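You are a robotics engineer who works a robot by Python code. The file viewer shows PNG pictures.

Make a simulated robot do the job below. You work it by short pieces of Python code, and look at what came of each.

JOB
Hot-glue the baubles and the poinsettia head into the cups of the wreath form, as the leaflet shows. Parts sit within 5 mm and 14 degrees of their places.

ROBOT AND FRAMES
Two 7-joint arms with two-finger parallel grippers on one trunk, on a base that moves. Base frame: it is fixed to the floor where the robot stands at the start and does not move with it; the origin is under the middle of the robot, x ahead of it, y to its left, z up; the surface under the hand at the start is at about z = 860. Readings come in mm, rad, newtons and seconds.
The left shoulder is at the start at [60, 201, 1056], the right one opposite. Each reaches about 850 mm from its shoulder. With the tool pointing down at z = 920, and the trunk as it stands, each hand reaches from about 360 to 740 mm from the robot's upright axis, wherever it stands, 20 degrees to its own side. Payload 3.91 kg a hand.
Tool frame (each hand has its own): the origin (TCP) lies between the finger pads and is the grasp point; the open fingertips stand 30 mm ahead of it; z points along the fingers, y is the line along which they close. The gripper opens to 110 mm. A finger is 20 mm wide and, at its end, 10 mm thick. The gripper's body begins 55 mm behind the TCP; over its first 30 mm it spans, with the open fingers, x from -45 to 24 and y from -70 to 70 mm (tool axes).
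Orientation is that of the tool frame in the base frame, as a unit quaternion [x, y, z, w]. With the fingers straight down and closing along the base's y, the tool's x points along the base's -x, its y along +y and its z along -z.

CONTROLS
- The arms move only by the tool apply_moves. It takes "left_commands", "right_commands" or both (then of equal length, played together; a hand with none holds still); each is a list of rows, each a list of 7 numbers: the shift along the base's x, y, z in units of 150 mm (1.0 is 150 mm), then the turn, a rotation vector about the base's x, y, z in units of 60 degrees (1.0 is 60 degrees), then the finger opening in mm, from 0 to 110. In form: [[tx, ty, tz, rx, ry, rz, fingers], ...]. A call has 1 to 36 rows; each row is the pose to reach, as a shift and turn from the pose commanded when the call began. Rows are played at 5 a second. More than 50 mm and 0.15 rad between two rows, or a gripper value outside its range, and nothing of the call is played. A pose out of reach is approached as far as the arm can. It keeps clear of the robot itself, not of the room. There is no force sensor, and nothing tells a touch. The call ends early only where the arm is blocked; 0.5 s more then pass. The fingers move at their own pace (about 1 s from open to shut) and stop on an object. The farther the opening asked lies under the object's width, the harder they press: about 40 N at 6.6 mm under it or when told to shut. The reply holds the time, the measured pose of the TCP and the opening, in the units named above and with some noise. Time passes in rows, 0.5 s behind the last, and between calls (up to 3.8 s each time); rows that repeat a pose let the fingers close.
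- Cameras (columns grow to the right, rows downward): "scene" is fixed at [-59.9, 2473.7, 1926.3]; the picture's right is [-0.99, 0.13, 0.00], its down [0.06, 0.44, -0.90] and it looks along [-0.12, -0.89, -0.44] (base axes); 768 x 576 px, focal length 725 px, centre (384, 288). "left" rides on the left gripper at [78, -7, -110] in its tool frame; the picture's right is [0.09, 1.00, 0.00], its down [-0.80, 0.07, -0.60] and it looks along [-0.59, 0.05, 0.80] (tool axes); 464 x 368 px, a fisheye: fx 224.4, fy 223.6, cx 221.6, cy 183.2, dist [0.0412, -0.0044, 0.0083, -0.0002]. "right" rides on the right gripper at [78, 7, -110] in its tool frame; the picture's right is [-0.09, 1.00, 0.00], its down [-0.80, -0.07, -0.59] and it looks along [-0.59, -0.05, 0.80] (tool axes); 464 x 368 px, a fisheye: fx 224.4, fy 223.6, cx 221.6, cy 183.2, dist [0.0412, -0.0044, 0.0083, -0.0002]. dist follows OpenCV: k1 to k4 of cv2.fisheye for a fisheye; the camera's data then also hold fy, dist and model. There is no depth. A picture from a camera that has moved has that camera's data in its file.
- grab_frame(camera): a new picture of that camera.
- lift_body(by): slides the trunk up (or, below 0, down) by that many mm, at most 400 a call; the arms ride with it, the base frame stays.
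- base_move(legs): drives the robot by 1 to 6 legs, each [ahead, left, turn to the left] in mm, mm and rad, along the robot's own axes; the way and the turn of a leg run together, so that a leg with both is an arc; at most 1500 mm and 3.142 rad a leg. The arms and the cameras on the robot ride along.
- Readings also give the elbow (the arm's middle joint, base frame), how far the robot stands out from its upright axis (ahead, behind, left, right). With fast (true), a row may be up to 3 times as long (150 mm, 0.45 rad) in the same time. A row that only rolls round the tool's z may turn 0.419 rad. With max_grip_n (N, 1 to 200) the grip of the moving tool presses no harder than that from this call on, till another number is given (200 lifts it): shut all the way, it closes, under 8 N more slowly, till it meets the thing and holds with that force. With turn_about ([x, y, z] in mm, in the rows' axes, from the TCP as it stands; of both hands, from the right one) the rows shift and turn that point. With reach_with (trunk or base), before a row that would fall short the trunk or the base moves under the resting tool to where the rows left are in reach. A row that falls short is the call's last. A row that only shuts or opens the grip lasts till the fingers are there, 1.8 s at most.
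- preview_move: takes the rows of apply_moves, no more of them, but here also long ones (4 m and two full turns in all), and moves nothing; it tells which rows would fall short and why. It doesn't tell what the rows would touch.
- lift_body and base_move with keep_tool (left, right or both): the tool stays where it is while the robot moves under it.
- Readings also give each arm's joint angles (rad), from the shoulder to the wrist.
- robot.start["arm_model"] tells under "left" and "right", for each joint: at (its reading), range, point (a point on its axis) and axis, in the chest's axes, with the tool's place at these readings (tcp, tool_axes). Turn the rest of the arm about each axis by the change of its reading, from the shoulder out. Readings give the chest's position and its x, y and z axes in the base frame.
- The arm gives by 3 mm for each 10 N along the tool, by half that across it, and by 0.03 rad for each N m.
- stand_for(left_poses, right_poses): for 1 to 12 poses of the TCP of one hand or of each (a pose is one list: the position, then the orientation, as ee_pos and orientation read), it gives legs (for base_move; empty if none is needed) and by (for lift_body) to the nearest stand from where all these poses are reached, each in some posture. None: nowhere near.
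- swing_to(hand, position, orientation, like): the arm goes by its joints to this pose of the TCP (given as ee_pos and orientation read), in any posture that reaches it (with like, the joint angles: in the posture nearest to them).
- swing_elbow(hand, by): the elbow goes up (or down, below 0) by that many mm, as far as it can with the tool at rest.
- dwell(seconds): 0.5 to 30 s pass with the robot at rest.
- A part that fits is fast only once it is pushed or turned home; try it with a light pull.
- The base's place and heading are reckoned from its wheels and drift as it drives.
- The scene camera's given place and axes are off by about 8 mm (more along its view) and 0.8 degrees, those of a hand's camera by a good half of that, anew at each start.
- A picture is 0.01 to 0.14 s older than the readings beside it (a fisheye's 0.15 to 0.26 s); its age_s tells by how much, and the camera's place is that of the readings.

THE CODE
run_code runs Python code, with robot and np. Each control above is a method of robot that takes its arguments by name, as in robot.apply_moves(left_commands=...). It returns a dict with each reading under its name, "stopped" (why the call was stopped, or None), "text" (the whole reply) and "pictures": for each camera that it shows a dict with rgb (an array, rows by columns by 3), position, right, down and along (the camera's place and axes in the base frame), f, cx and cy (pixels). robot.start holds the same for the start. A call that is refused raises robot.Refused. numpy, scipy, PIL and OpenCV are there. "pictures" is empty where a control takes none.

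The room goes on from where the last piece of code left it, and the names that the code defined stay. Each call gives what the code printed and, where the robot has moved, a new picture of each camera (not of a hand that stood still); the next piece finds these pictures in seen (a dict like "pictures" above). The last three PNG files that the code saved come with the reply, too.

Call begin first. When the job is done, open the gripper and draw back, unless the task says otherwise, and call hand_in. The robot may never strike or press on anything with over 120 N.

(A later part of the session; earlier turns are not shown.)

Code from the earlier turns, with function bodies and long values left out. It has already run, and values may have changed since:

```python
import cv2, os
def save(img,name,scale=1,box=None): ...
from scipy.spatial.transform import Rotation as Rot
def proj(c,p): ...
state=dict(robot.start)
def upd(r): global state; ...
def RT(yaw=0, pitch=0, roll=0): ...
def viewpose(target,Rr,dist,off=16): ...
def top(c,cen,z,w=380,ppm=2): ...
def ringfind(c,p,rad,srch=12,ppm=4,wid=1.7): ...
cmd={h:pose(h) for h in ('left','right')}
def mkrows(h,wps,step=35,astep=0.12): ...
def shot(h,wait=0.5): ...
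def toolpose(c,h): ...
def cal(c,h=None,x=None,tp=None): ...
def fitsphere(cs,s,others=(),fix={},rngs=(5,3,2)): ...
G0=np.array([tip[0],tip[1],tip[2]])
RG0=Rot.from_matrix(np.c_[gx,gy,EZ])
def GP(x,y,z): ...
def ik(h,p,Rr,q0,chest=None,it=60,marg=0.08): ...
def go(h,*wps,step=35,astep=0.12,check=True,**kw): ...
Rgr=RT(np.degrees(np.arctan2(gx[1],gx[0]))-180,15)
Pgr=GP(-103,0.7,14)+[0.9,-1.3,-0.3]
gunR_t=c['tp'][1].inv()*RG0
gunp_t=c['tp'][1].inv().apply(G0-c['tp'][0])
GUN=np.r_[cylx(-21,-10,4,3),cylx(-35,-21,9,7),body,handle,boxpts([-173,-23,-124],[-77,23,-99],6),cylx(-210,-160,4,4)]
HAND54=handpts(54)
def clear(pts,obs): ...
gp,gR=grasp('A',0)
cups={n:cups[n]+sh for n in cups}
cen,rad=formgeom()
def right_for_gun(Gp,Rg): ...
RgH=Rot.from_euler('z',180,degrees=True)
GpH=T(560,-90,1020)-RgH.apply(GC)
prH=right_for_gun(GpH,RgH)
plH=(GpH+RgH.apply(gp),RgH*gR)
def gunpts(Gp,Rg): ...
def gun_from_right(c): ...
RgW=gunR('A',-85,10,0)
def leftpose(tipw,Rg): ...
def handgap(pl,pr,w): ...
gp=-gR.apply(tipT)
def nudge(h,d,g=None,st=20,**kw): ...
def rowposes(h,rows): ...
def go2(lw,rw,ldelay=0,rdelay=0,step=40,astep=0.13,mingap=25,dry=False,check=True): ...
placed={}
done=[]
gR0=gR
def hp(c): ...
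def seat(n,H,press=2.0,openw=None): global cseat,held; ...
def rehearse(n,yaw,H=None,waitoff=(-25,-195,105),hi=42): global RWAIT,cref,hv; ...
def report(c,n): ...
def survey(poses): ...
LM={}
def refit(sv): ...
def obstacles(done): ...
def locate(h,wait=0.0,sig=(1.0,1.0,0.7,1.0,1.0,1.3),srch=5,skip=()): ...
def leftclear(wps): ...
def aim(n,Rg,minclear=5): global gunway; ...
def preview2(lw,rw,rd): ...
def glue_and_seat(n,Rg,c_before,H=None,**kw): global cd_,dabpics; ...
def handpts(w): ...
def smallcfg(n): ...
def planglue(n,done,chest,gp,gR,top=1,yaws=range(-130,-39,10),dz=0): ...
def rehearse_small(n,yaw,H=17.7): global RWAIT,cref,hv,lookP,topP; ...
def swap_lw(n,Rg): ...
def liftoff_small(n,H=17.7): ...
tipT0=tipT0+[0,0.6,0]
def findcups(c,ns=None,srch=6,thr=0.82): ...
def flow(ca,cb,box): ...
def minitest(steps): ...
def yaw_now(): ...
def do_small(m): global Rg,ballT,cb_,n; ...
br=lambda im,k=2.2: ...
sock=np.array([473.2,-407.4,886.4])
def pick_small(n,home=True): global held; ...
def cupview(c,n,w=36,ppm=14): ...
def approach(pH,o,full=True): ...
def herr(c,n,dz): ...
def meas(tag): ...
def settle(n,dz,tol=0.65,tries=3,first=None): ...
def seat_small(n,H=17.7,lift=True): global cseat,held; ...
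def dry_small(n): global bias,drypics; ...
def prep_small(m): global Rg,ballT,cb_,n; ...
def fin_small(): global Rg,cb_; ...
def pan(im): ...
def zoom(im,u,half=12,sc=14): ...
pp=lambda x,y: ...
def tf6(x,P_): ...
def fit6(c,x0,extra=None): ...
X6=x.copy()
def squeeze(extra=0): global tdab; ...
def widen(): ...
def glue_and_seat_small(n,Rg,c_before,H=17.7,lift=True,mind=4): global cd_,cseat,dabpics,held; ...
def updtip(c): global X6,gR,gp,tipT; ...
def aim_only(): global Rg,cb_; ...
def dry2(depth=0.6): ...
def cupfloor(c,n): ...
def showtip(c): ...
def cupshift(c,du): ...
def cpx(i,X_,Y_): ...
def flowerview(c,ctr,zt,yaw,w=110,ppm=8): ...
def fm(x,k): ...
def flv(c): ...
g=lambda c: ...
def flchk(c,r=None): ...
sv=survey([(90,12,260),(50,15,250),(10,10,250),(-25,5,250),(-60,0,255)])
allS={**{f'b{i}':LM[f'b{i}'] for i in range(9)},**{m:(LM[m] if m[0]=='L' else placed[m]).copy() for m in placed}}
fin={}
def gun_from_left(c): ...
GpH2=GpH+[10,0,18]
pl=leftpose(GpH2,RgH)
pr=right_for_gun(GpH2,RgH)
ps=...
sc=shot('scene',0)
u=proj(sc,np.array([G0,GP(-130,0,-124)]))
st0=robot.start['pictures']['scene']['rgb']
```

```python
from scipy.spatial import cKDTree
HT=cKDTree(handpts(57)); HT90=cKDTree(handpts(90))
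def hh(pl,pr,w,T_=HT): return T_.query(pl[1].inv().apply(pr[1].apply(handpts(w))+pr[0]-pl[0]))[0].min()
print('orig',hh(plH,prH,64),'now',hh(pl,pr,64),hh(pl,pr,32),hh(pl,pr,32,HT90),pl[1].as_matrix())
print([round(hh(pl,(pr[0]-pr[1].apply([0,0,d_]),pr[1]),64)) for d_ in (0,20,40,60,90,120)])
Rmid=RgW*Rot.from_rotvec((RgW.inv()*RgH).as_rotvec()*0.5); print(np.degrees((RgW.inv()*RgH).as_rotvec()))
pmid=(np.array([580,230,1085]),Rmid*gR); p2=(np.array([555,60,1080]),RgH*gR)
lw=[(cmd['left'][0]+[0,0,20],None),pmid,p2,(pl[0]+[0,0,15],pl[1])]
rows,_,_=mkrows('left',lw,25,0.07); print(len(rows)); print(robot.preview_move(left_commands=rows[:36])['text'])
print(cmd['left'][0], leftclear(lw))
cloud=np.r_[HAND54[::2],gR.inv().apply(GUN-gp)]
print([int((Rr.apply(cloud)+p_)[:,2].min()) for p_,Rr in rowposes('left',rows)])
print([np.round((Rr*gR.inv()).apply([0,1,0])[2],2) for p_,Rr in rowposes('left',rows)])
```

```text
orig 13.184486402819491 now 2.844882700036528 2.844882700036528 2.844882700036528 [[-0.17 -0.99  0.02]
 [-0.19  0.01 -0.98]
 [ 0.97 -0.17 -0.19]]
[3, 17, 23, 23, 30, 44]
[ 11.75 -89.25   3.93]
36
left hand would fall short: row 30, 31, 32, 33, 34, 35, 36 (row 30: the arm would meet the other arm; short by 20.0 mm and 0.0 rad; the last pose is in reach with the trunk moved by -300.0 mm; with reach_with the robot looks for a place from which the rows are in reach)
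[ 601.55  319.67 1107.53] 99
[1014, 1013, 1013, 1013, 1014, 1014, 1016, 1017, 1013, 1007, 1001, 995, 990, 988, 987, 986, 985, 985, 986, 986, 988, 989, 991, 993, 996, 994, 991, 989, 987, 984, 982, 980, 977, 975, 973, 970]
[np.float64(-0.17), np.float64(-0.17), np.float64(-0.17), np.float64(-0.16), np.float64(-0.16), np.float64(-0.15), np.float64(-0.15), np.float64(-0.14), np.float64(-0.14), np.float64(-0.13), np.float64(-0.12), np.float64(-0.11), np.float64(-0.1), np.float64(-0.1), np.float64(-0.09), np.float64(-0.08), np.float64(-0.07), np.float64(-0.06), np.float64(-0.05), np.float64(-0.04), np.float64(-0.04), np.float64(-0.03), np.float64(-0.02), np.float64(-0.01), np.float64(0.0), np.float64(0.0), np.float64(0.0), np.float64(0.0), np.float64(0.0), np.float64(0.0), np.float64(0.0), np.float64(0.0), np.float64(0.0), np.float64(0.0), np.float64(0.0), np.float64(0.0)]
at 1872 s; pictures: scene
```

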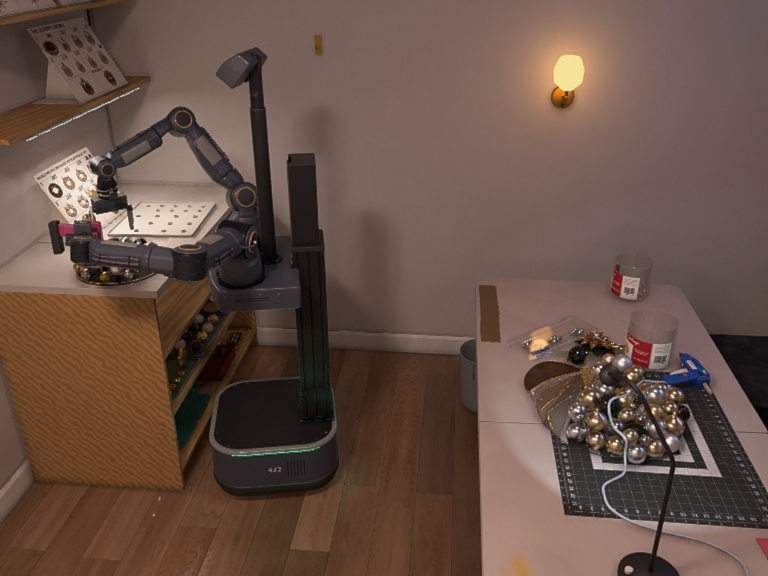

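```python
def right_target(pl_,Gp,Rg_,phi,up=0):
    Q=Rot.from_rotvec(pl_[1].apply([0,-phi,0])); G2=pl_[0]+Q.apply(Gp-pl_[0]); p_,R_=right_for_gun(G2,Q*Rg_); return p_-R_.apply([0,0,up]),R_
for phi in (0,0.05,0.1,0.15):
    t_=right_target(pl,GpH2,RgH,phi,2); print(phi,round(hh(pl,t_,64),1),t_[0]-pr[0])
prT=right_target(pl,GpH2,RgH,0.1,2)
go('right',([540,-200,1080],RT(-20,10),64),(prT[0]+[-10,-150,60],prT[1]))
lw=[(cmd['left'][0]+[0,0,20],None),pmid]
go2(lw,None,step=20,astep=0.06); print(fit6(shot('left',0.5),X6),state['left_grip_width'])
go2([p2],None,step=20,astep=0.06); c=shot('left',0.5); print(updtip(c),state['left_grip_width'],state['left_elbow'])
```

```text
0 3.2 [-0.52 -0.    1.93]
0.05 9.0 [-0.47 -2.97  1.43]
0.1 15.4 [-0.4  -5.9   0.78]
0.15 19.5 [-0.31 -8.81 -0.01]
(array([-4.15, -0.91,  4.57,  1.3 , 18.91,  0.73]), np.float64(0.21871881633128096)) 57.5
[-4.17 -0.94  4.66  1.22 18.92  0.81] 57.6 [366.8, 497.0, 1201.5]
at 1884 s; pictures: scene, right, left
```

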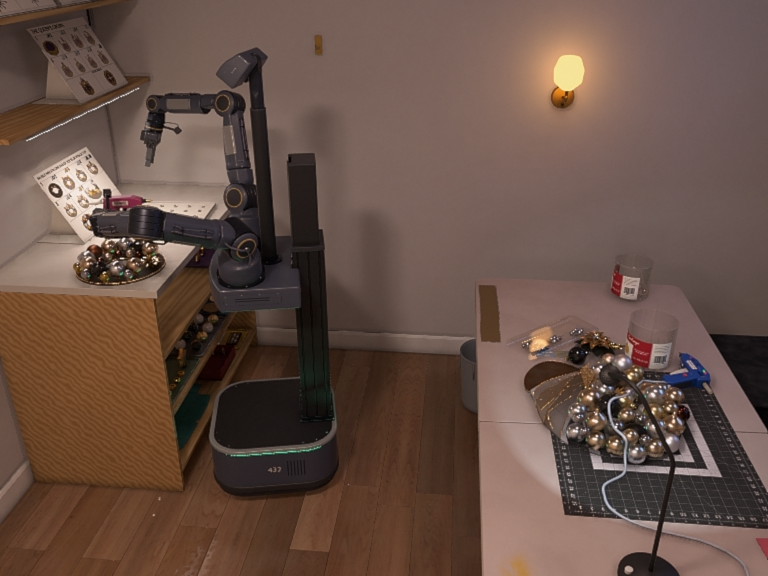

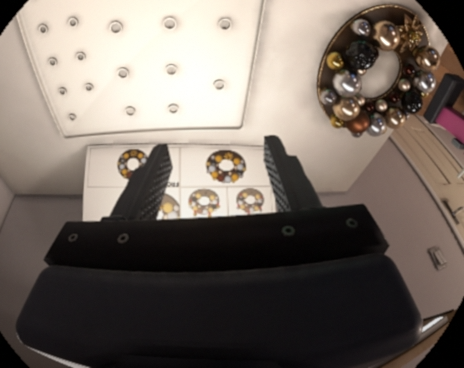

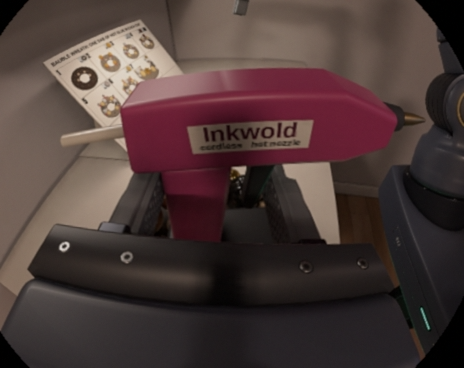

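```python
GpH2=GpH+[10,-15,18]; pl=leftpose(GpH2,RgH)
go2([(pl[0]+[5,60,25],pl[1]),pl],None,step=25,astep=0.06)
c=shot('left',0.5); c=cal(c); Gp,Rg_=gun_from_left(c); print(Gp-GpH2,(Rg_*RgH.inv()).as_rotvec(),c['tp'][0]-pl[0])
prT=right_target(c['tp'],Gp,Rg_,0.08,1); print(hh(c['tp'],prT,64))
go('right',(prT[0]-prT[1].apply([0,0,60])+[0,-40,0],prT[1],66),(prT[0]-prT[1].apply([0,0,45]),None,None,15))
cr=cal(shot('right')); cl=cal(shot('left',0))
def drawgun(c,Gp,Rg_,sc=2):
    im=cv2.resize(np.clip((c['rgb']/255.)**0.7*255,0,255).astype(np.uint8),None,fx=sc,fy=sc,interpolation=cv2.INTER_CUBIC)
    P_=np.array([[x_,y_,16] for x_ in range(-160,-45,10) for y_ in (-16,16)]+[[0,0,0],[-208,0,1]])
    for u in proj(c,Gp+Rg_.apply(P_)): cv2.circle(im,(int((u[0]+.5)*sc),int((u[1]+.5)*sc)),2,(0,255,255),-1)
    return im
save(drawgun(cr,Gp,Rg_),'a.png')
```

```text
[-1.3   1.49 -0.75] [ 0. -0. -0.] [-0.93  1.11  0.49]
12.244224266731575
at 1891 s; pictures: scene, right, left, a.png
```

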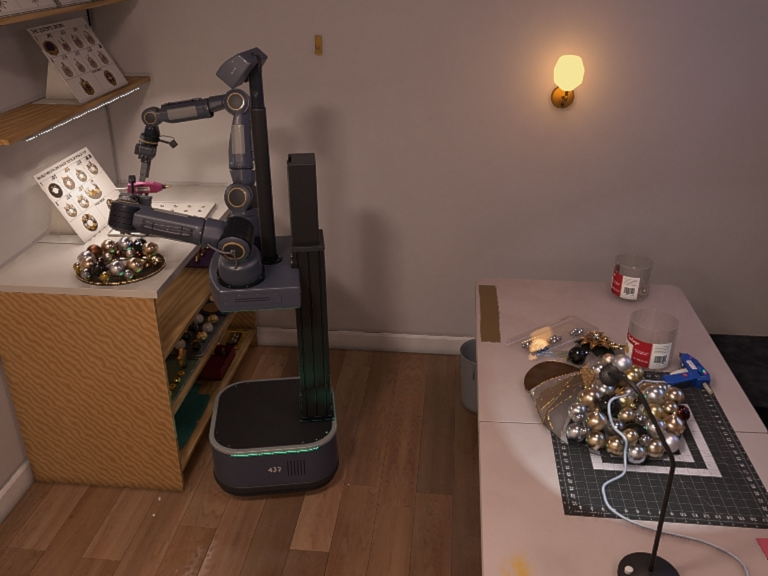

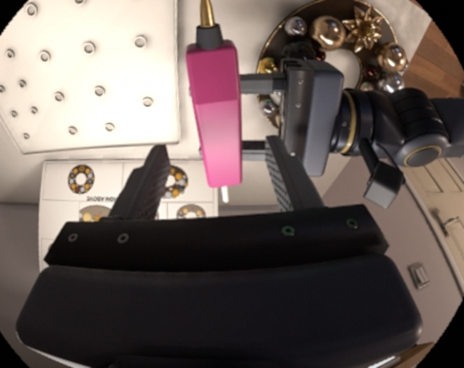

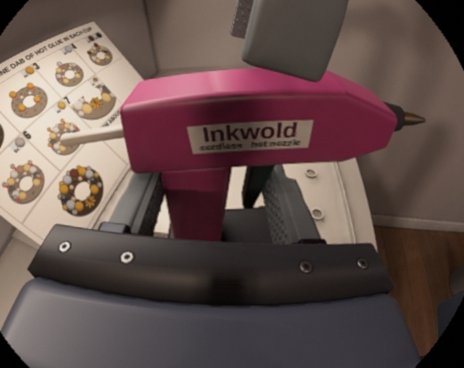

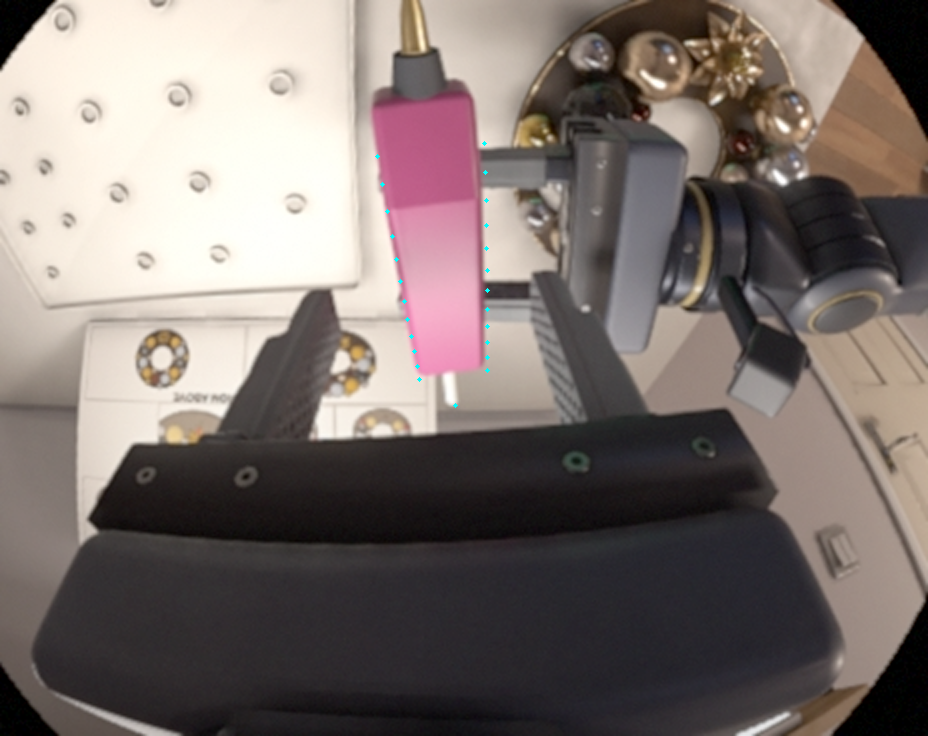

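```python
d=prT[0]-prT[1].apply([0,0,45])-cr['tp'][0]; print(d)
go('right',(prT[0]+d*0.6,None,None,8))
cr=cal(shot('right')); cl=cal(shot('left',0)); print(cr['tp'][0]-prT[0],fit6(cl,X6))
print('gun tip in right tool',cr['tp'][1].inv().apply(Gp-cr['tp'][0]),gunp_t)
save(drawgun(cr,Gp,Rg_),'a.png')
```

```text
[-1.92 -1.17 -0.16]
[-0.38  0.32 -0.69] (array([-4.04,  0.44,  4.53, -1.86, 18.97, -1.46]), np.float64(1.0674871348024104))
gun tip in right tool [102.09   4.76 -12.6 ] [102.72   0.   -12.61]
at 1893 s; pictures: scene, right, a.png
```

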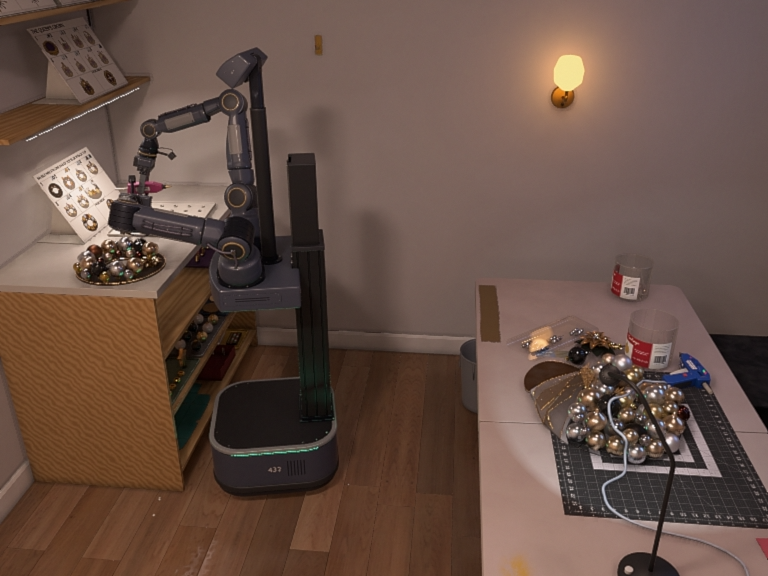

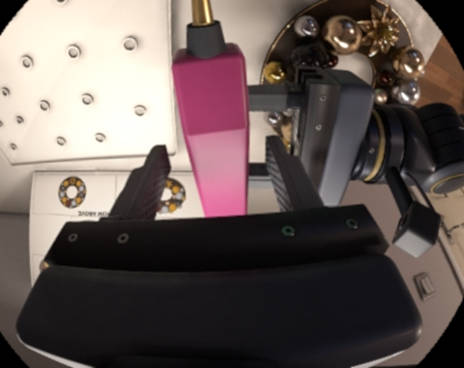

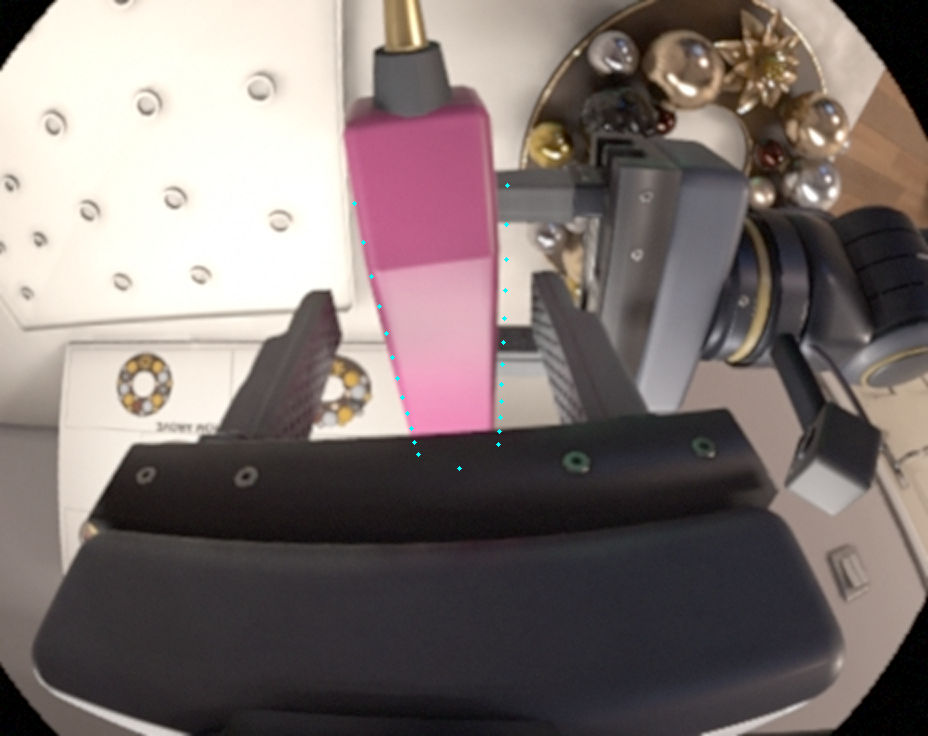

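```python
nudge('right',cr['tp'][1].apply([0,1.0,0]),check=False)
go('right',(None,None,0),(None,None,0),(None,None,0),max_grip_n=12,check=False); print(state['right_grip_width'],state['left_grip_width'])
if state['left_grip_width']>56 and abs(state['right_grip_width']-32)<2.5:
    go('right',(None,None,0),(None,None,0),max_grip_n=40,check=False); print(state['right_grip_width'],state['left_grip_width'])
cr=cal(shot('right',0)); cl=shot('left',0); save(np.hstack([drawgun(cr,*gun_from_right(cr),sc=1.5),cv2.resize(cl['rgb'],None,fx=1.5,fy=1.5)]),'a.png')
```

```text
31.8 57.6
31.7 57.6
at 1897 s; pictures: scene, right, a.png
```

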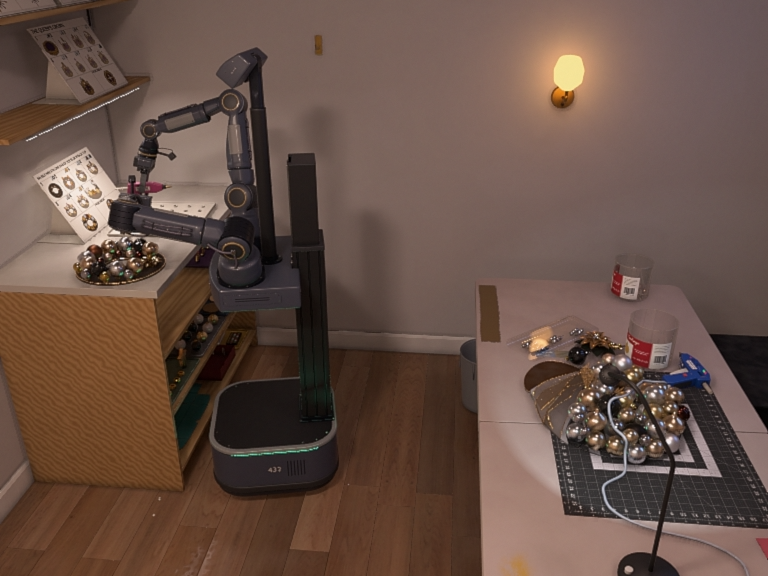

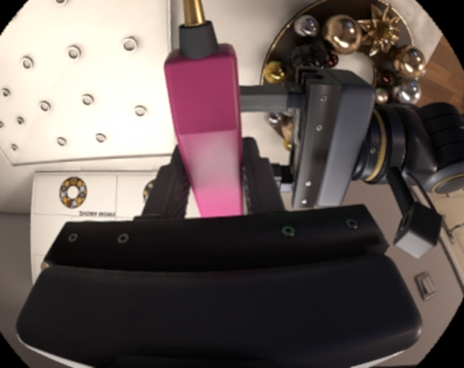

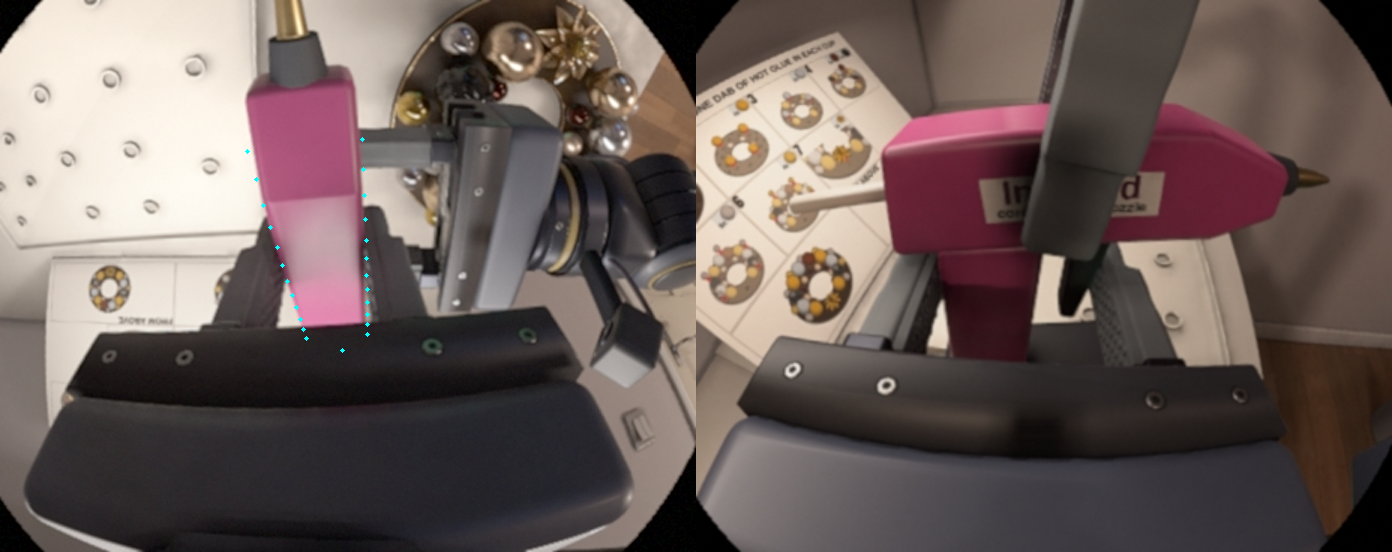

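```python
Rl=cmd['left'][1]; p=cmd['left'][0]
go('left',(None,None,62),(None,None,62),(p+Rl.apply([-3,0,0]),None,72),(p+Rl.apply([-5,0,0]),None,72),check=False); print(state['left_grip_width'],state['right_grip_width'])
go('left',(p+Rl.apply([-5,0,-55]),None,None,12),(p+Rl.apply([-5,0,-90]),None,None,20))
cr=cal(shot('right',0.5)); cl=cal(shot('left',0)); Gp,Rg_=gun_from_right(cr)
im=cv2.resize(cl['rgb'],None,fx=1.5,fy=1.5)
for u in proj(cl,gunpts(Gp,Rg_)): cv2.circle(im,(int((u[0]+.5)*1.5),int((u[1]+.5)*1.5)),2,(0,255,255),-1)
save(np.hstack([drawgun(cr,Gp,Rg_,sc=1.5),im]),'a.png')
```

```text
71.6 31.7
at 1901 s; pictures: scene, left, a.png
```

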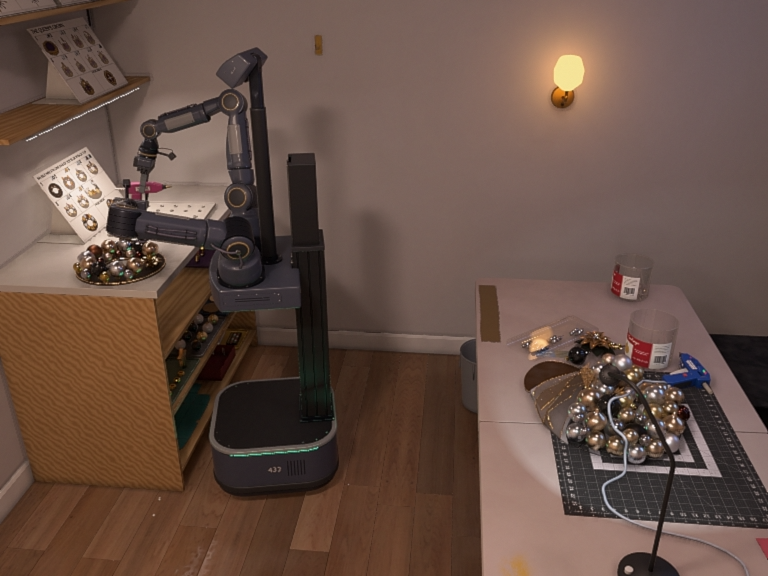

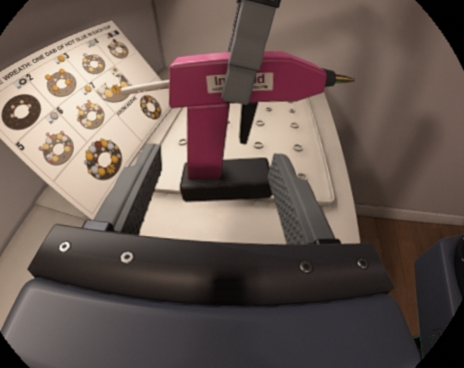

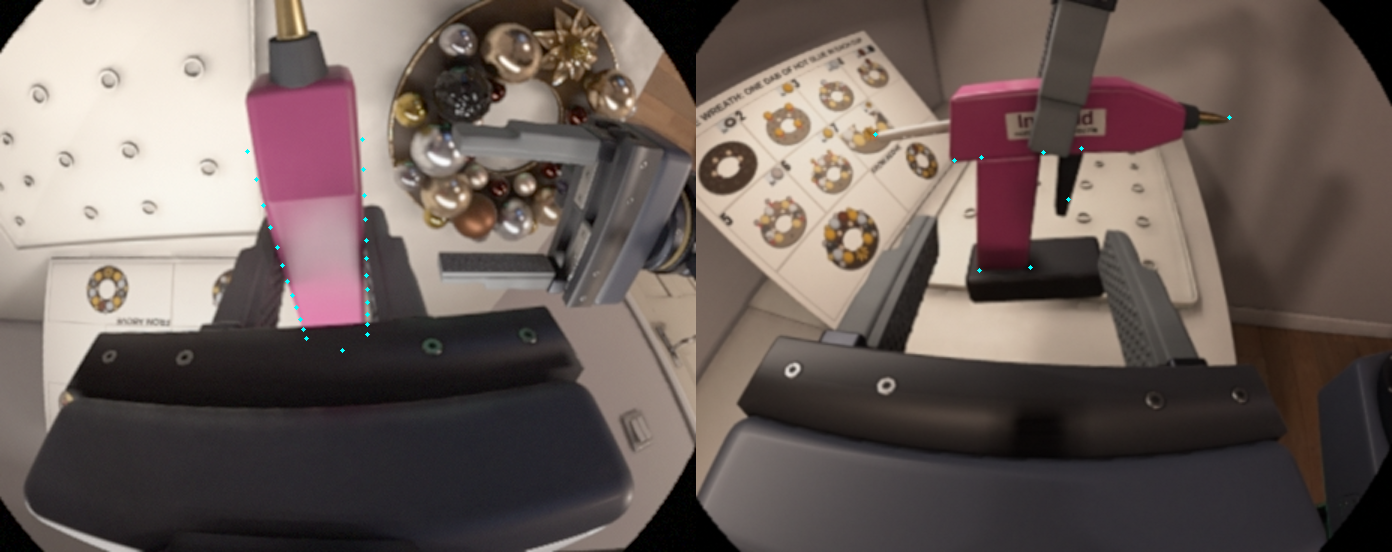

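```python
p=cmd['left'][0]; Rl=cmd['left'][1]
go('left',(p+[0,100,50],None),([520,200,1110],None))
print(state['left_elbow'])
r=upd(robot.base_move(legs=[[-85,-83,0]])); print(r['text'][:900])
for h in ('left','right'): cmd[h]=toolpose(shot(h,0),h)
print(cmd['left'][0],cmd['right'][0],state['right_grip_width'])
```

```text
[257.1, 553.4, 1236.8]
time_s: 1905.8
left_ee_pos: [435.6, 117.9, 1111.3]
left_orientation: [-0.505, 0.582, -0.491, -0.406]
left_grip_width: 71.6
left_joint angles: [1.047, 0.703, 1.194, 1.831, 0.463, 0.993, 1.19]
left_elbow: [170.2, 469.7, 1237.5]
right_ee_pos: [432.0, -308.5, 1093.5]
right_orientation: [0.0, 0.991, 0.041, 0.129]
right_grip_width: 31.7
right_joint angles: [0.291, 0.049, 0.173, 1.773, -0.267, 1.038, -0.061]
right_elbow: [75.7, -322.7, 1376.7]
trunk travel left (down, up): [-505.0, 85.0]
robot x, y, heading: [-1.1, 1.8, -0.002]
stands out: [494.0, 287.0, 550.0, 383.0]
chest position: [1.8, 1.2, 1059.2]
chest axes: [[1.0, 0.0001, -0.0026], [-0.0001, 1.0, -0.0011], [0.0026, 0.0011, 1.0]]
[ 436.26  117.56 1111.34] [ 432.18 -308.89 1093.2 ] 31.7
at 1906 s; pictures: scene, right, left
```

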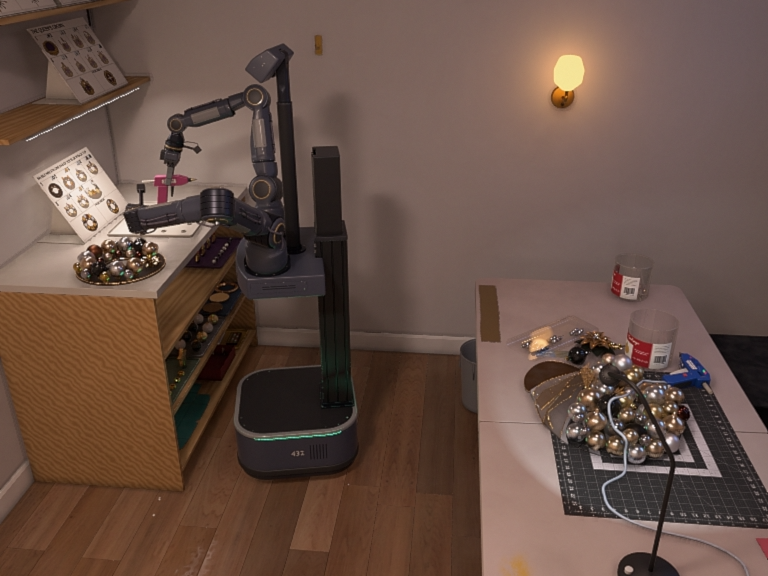

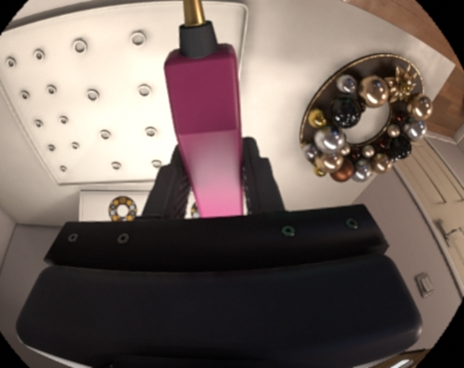

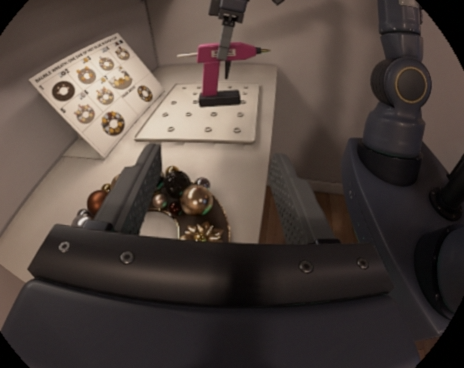

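```python
pG,RG=right_for_gun(G0,RG0); print(pG,Pgr)
go('right',([430,-520,1070],RT(-20,15)),(pG+[0,0,55],RG),step=28,astep=0.08)
go('right',(pG+[0,0,25],None,None,12))
cr=cal(shot('right')); cl=cal(shot('left',0)); sc=shot('scene',0); Gp,Rg_=gun_from_right(cr); print(Gp-G0,np.degrees((Rg_*RG0.inv()).as_rotvec()))
q,s_=ringfind(cr,np.r_[sock[:2],869.3],8.5,8); print(q-sock,s_)
foot=np.array([[x_,y_,-124] for x_ in (-166,-66) for y_ in (-23,23)]); print(GUN[GUN[:,2]<-110].min(0),GUN[GUN[:,2]<-110].max(0))
im=top(cr,np.array([400,-700,0]),862,300,2.5)
for P_ in G0+RG0.apply(GUN[GUN[:,2]<-122]): cv2.circle(im,(int((150-(P_[1]+700))*2.5),int((150-(P_[0]-400))*2.5)),1,(0,255,255),-1)
save(np.hstack([im,cv2.resize(np.hstack([st0[140:240,140:240]]),(750,750),interpolation=cv2.INTER_CUBIC)]),'a.png')
```

```text
[ 385.65 -741.18  998.49] [ 386.79 -743.01  997.7 ]
[-0.55 -2.25 25.07] [-0.07  0.1   0.06]
[  8.    8.  -17.1] 0
[-173.  -23. -124.] [ -77.   23. -114.]
at 1912 s; pictures: scene, right, a.png
```

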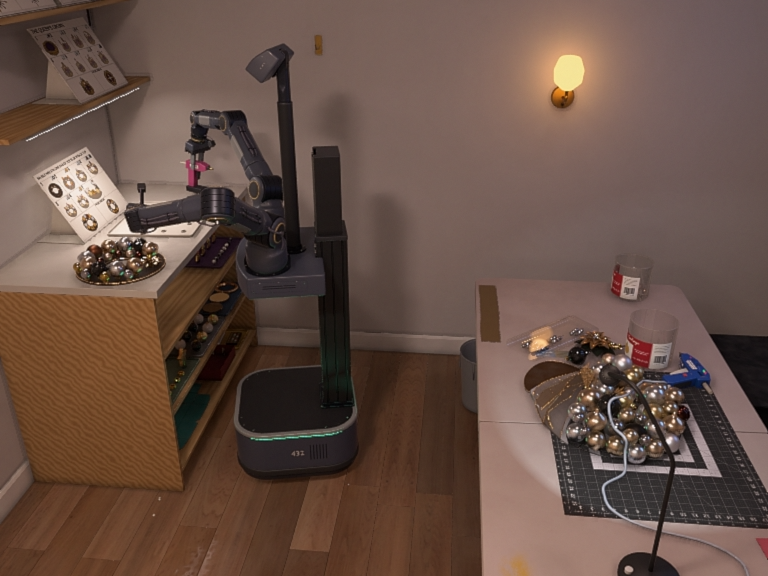

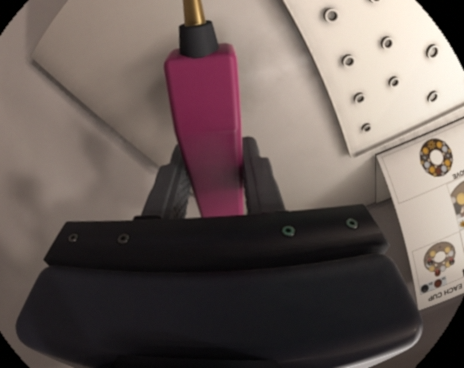

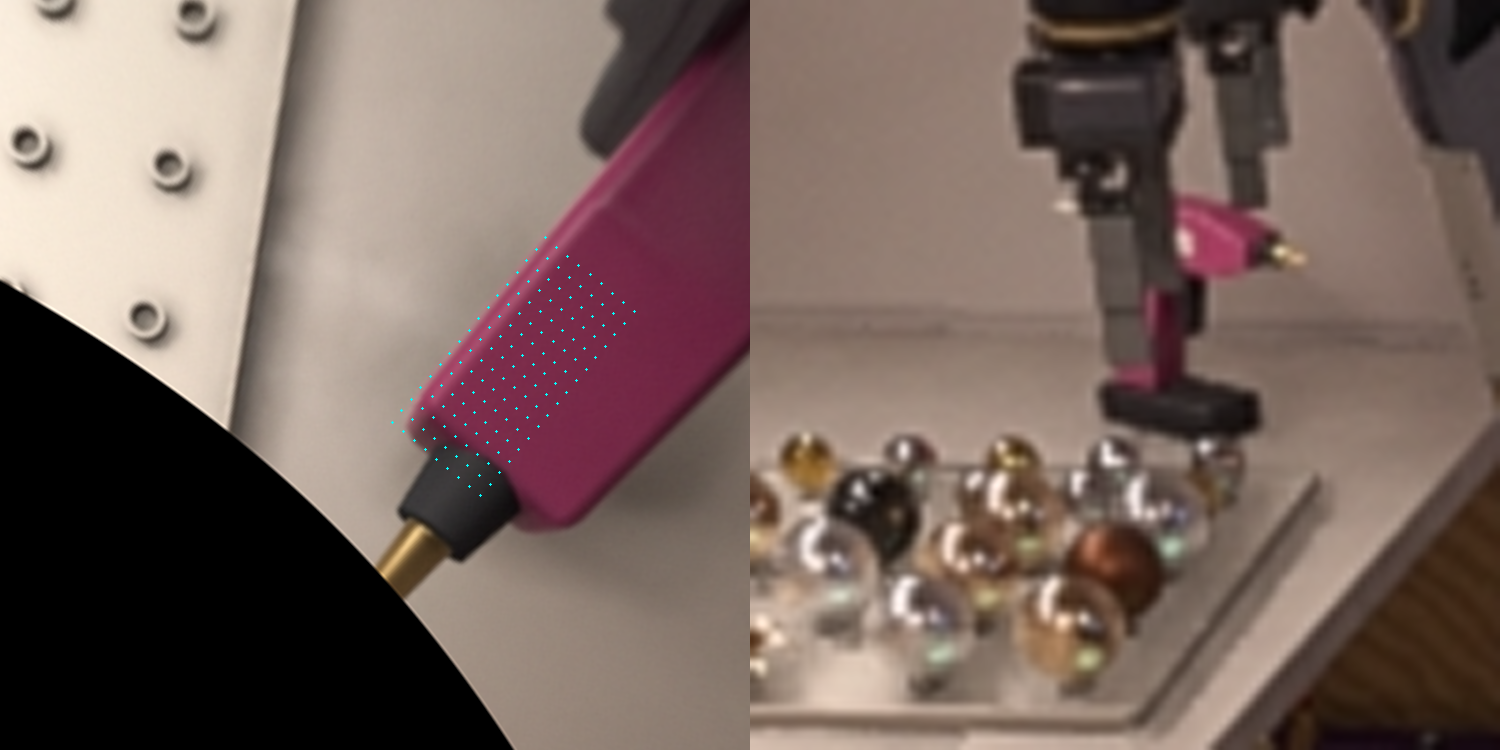

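```python
p=cmd['right'][0]+[0.4,1.6,0]-[0,0,25.07]
go('right',(p+[0,0,5],None,None,7))
ca=cal(shot('right')); print(5,gun_from_right(ca)[0]-G0)
for dz in (2,0,-1.5,-3):
    go('right',(p+[0,0,dz],None),check=False); c=cal(shot('right')); print(dz,gun_from_right(c)[0]-G0,np.round(flow(ca,c,(325,35,400,110)),2),np.round(flow(ca,c,(178,20,220,60)),2))
```

```text
5 [-2.63 -1.53  3.67]
2 [-2.17 -1.3   2.36] [0.7  0.55] [0. 0.]
0 [-2.16 -1.12  2.46] [0.85 0.6 ] [0. 0.]
!! right off [-3.25 -1.92  4.38  0.32  0.71  1.69] None
-1.5 [-2.44 -0.44  1.92] [0.85 0.7 ] [0.   0.05]
!! right off [-3.25 -1.82  5.88  0.32  0.71  1.69] None
-3 [-2.43 -0.4   1.92] [0.85 0.7 ] [0.   0.05]
at 1917 s; pictures: scene, right
```

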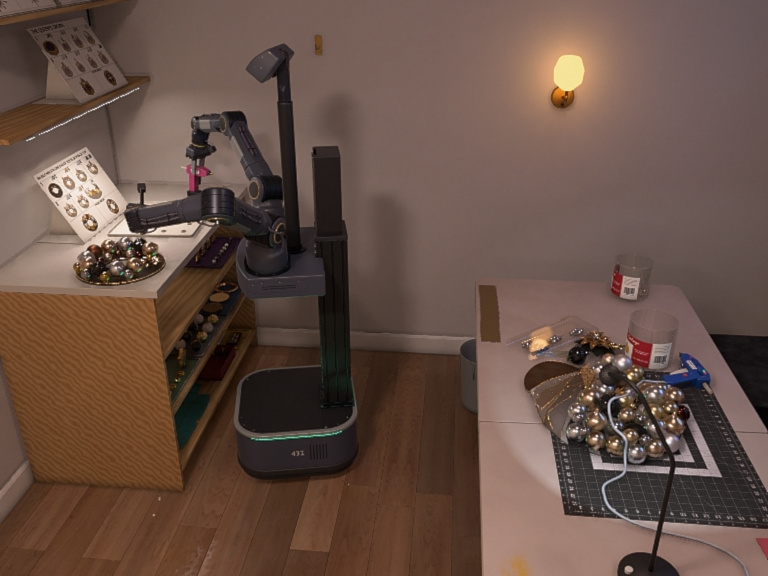

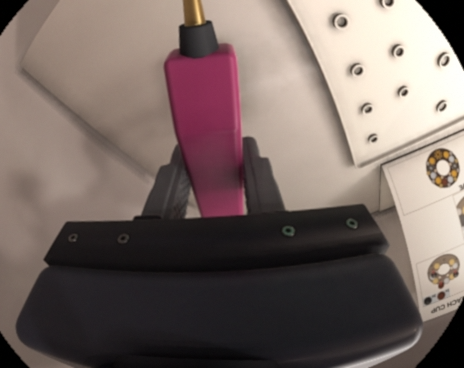

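```python
print(cmd['right'][0]-p, toolpose(shot('right',0),'right')[0]-p)
```

```text
[ 0.  0. -3.] [-2.78 -1.93  2.02]
at 1917 s; pictures: none, as the robot has not moved
```

```python
go('right',(p+[-1.5,-0.8,1.2],None,None,2.5),check=False); c=cal(shot('right')); print(gun_from_right(c)[0]-G0)
go('right',(None,None,36),(None,None,36),(None,None,50),(None,None,66),(None,None,66),check=False); c2=cal(shot('right')); print(state['right_grip_width'],np.round(flow(c,c2,(178,20,220,60)),2))
pp_=cmd['right'][0]; Rr=cmd['right'][1]
go('right',(pp_-Rr.apply([0,0,25]),None,None,8),(pp_-Rr.apply([0,0,70]),None,None,18))
cr=cal(shot('right')); sc=shot('scene',0)
save(np.hstack([drawgun(cr,G0,RG0,sc=1.5),cv2.resize(sc['rgb'][130:230,140:240],(552,552),interpolation=cv2.INTER_CUBIC)]),'a.png')
```

```text
[-3.44 -1.32  1.62]
65.6 [-0.15 -1.2 ]
!! right off [-3.97 -4.64 -0.02  2.34 -0.31 -0.6 ] None
at 1925 s; pictures: scene, right, a.png
```

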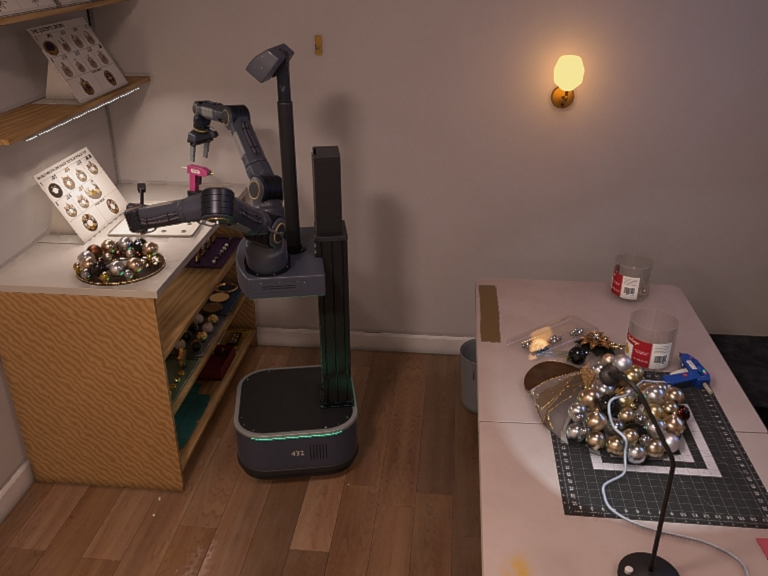

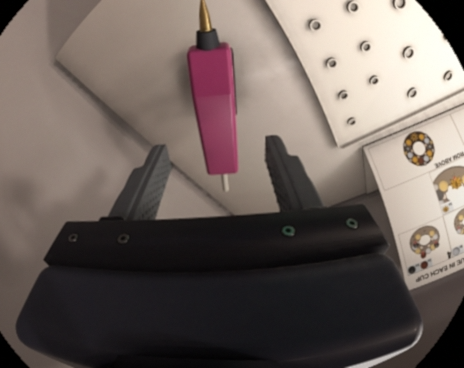

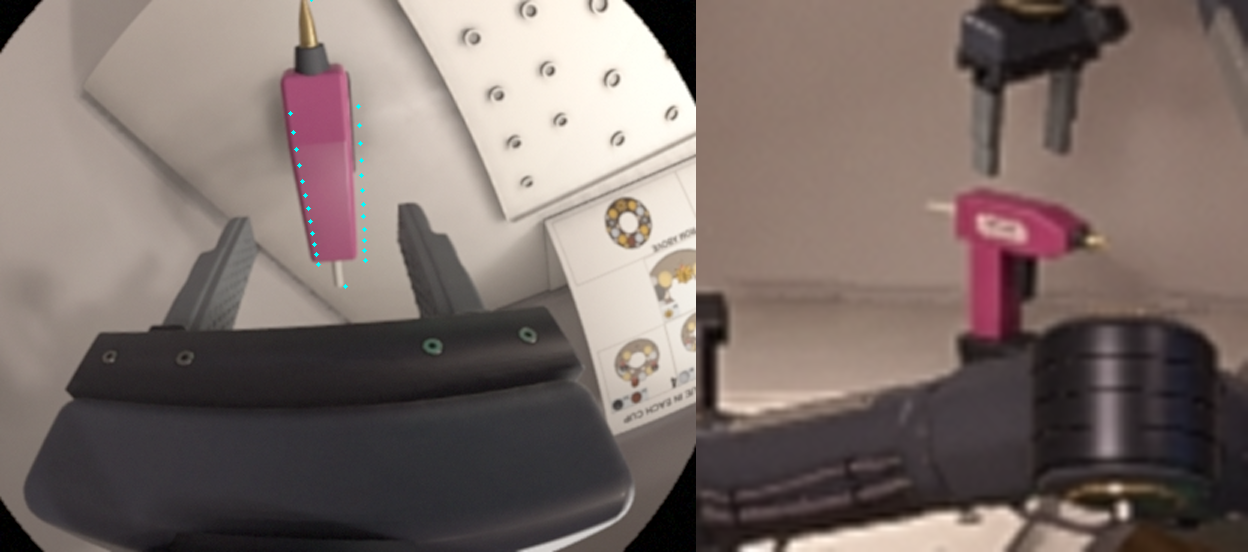

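```python
go('left',([360,330,1100],None))
go('right',(cmd['right'][0]+[0,60,20],None),([400,-400,1060],RT(0,25),60))
FV=[]; ob=obstacles(done)
for yaw,pt in ((35,[405,-105,945]),(0,[385,20,945])):
    Rr=RT(yaw,50); pt=np.array(pt,float); W=Rr.apply(handpts(60))+pt; print('clear',clear(W,ob),W[:,2].min()); assert clear(W,ob)>25
    go2(None,[(pt+[-10,0,70],Rr),(pt,None,None,20)]); FV.append(cal(shot('right',0.5)))
    go('right',(pt+[-10,0,70],None))
save(np.vstack([cv2.resize(np.clip((c['rgb'][::-1,::-1][150:300]/255.)**0.7*255,0,255).astype(np.uint8),None,fx=3,fy=3,interpolation=cv2.INTER_CUBIC) for c in FV]),'a.png')
```

```text
clear 43.49028018546487 918.0559272782141
!! right off [-3.3  -4.7  -0.7  -2.98  4.42 -2.16] None
clear 38.241517811817914 918.0559272782141
Traceback (most recent call last):
  File "code180", line 6, in <module>
    go2(None,[(pt+[-10,0,70],Rr),(pt,None,None,20)]); FV.append(cal(shot('right',0.5)))
    ~~~^^^^^^^^^^^^^^^^^^^^^^^^^^^^^^^^^^^^^^^^^^^^^
  File "code49", line 19, in go2
    if 'every row is in reach' not in t: raise RuntimeError('preview: '+t)
                                         ^^^^^^^^^^^^^^^^^^^^^^^^^^^^^^^^^
RuntimeError: preview: right hand would fall short: row 4, 5, 6, 7, 8, 9 (row 4: the arm would meet the robot's body; short by 22.0 mm and 0.105 rad; another posture of the arm reaches the last pose; with reach_with the robot looks for a place from which the rows are in reach)
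at 1935 s; pictures: scene, right, left
```

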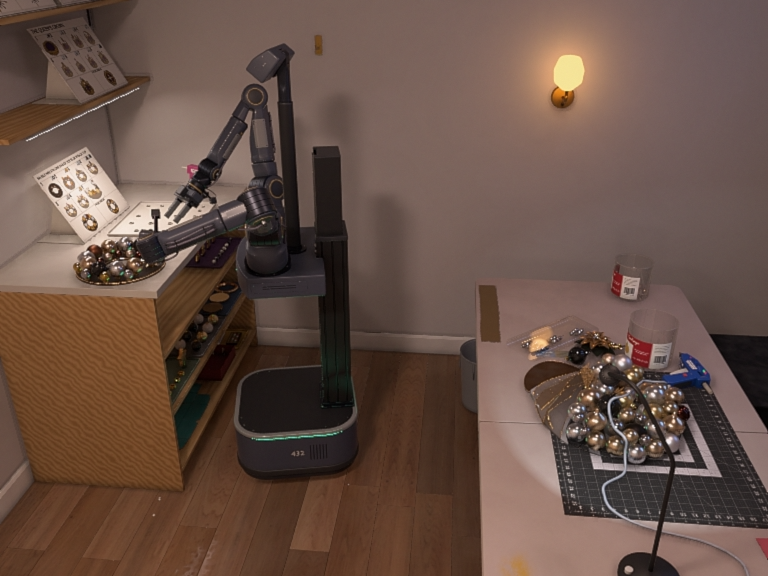

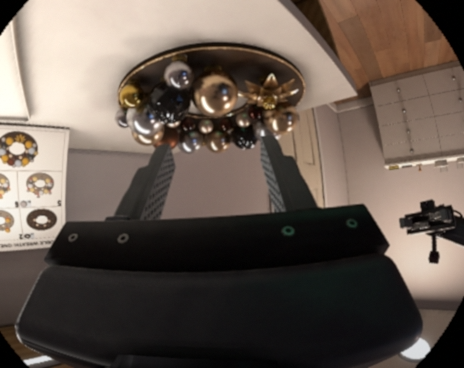

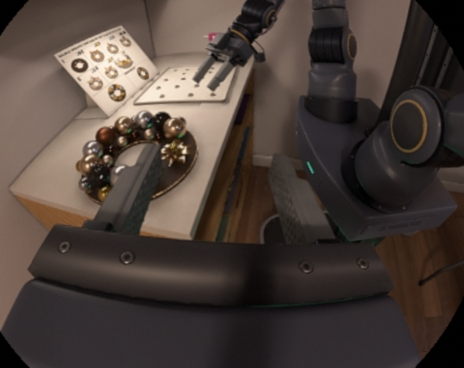

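```python
go('right',([440,-90,1090],RT(20,10),100))
ps=viewpose(cen+[0,0,15],RT(0,-12),330,8); go2(None,[ps+(110,)]); ctop=locate('right',0.5); print(ctop['n'],ctop['x'],ps[0])
go('right',([450,-200,1110],RT(0,5)),([380,-330,1080],RT(0,0),110))
side=cv2.resize(np.clip((FV[0]['rgb'][::-1,::-1][170:290,100:380]/255.)**0.7*255,0,255).astype(np.uint8),None,fx=5,fy=5,interpolation=cv2.INTER_CUBIC)
save(side,'b.png')
save(np.clip((top(ctop,cen,895,370,2.2)/255.)**0.75*255,0,255).astype(np.uint8),'a.png')
print(state['left_grip_width'],state['right_grip_width'])
```

```text
Traceback (most recent call last):
  File "code181", line 2, in <module>
    ps=viewpose(cen+[0,0,15],RT(0,-12),330,8); go2(None,[ps+(110,)]); ctop=locate('right',0.5); print(ctop['n'],ctop['x'],ps[0])
                                               ~~~^^^^^^^^^^^^^^^^^^
  File "code49", line 19, in go2
    if 'every row is in reach' not in t: raise RuntimeError('preview: '+t)
                                         ^^^^^^^^^^^^^^^^^^^^^^^^^^^^^^^^^
RuntimeError: preview: right hand would fall short: row 6, 7 (row 6: joint 6 at its end (1 is at the shoulder); short by 18.0 mm and 0.035 rad; no clear posture reaches the last pose from here; it does with the base 200.0 mm ahead and 0.0 to the left; with reach_with the robot looks for a place from which the rows are in reach)
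at 1938 s; pictures: scene, right
```

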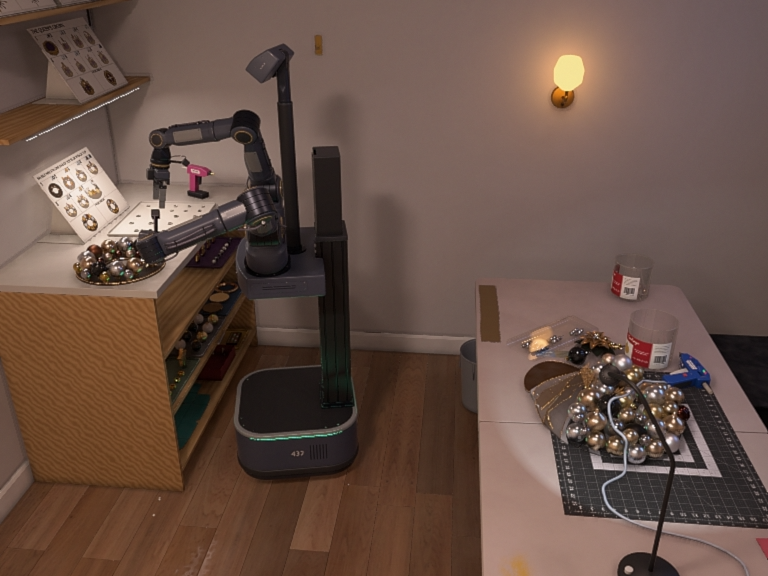

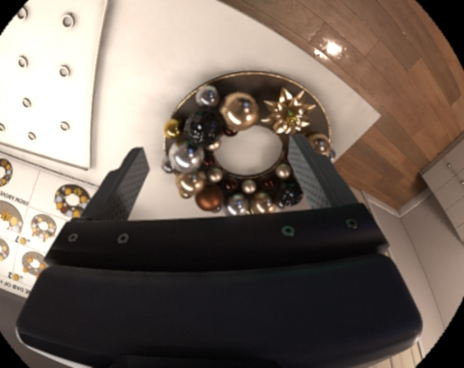

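```python
go2(None,[([545,-20,1085],RT(10,4),110)]); ctop=locate('right',0.5); print(ctop['n'],ctop['x'])
go('right',([450,-200,1100],RT(0,5)),([380,-330,1080],RT(0,0),110))
side=cv2.resize(np.clip((FV[0]['rgb'][::-1,::-1][170:290,100:380]/255.)**0.7*255,0,255).astype(np.uint8),None,fx=5,fy=5,interpolation=cv2.INTER_CUBIC)
save(side,'b.png')
save(np.clip((top(ctop,cen,895,370,2.2)/255.)**0.75*255,0,255).astype(np.uint8),'a.png')
print(state['left_grip_width'],state['right_grip_width'])
```

```text
19 [ 0.65  0.82 -0.46  0.18 -0.08 -1.66]
71.6 109.5
at 1942 s; pictures: scene, right, b.png, a.png
```

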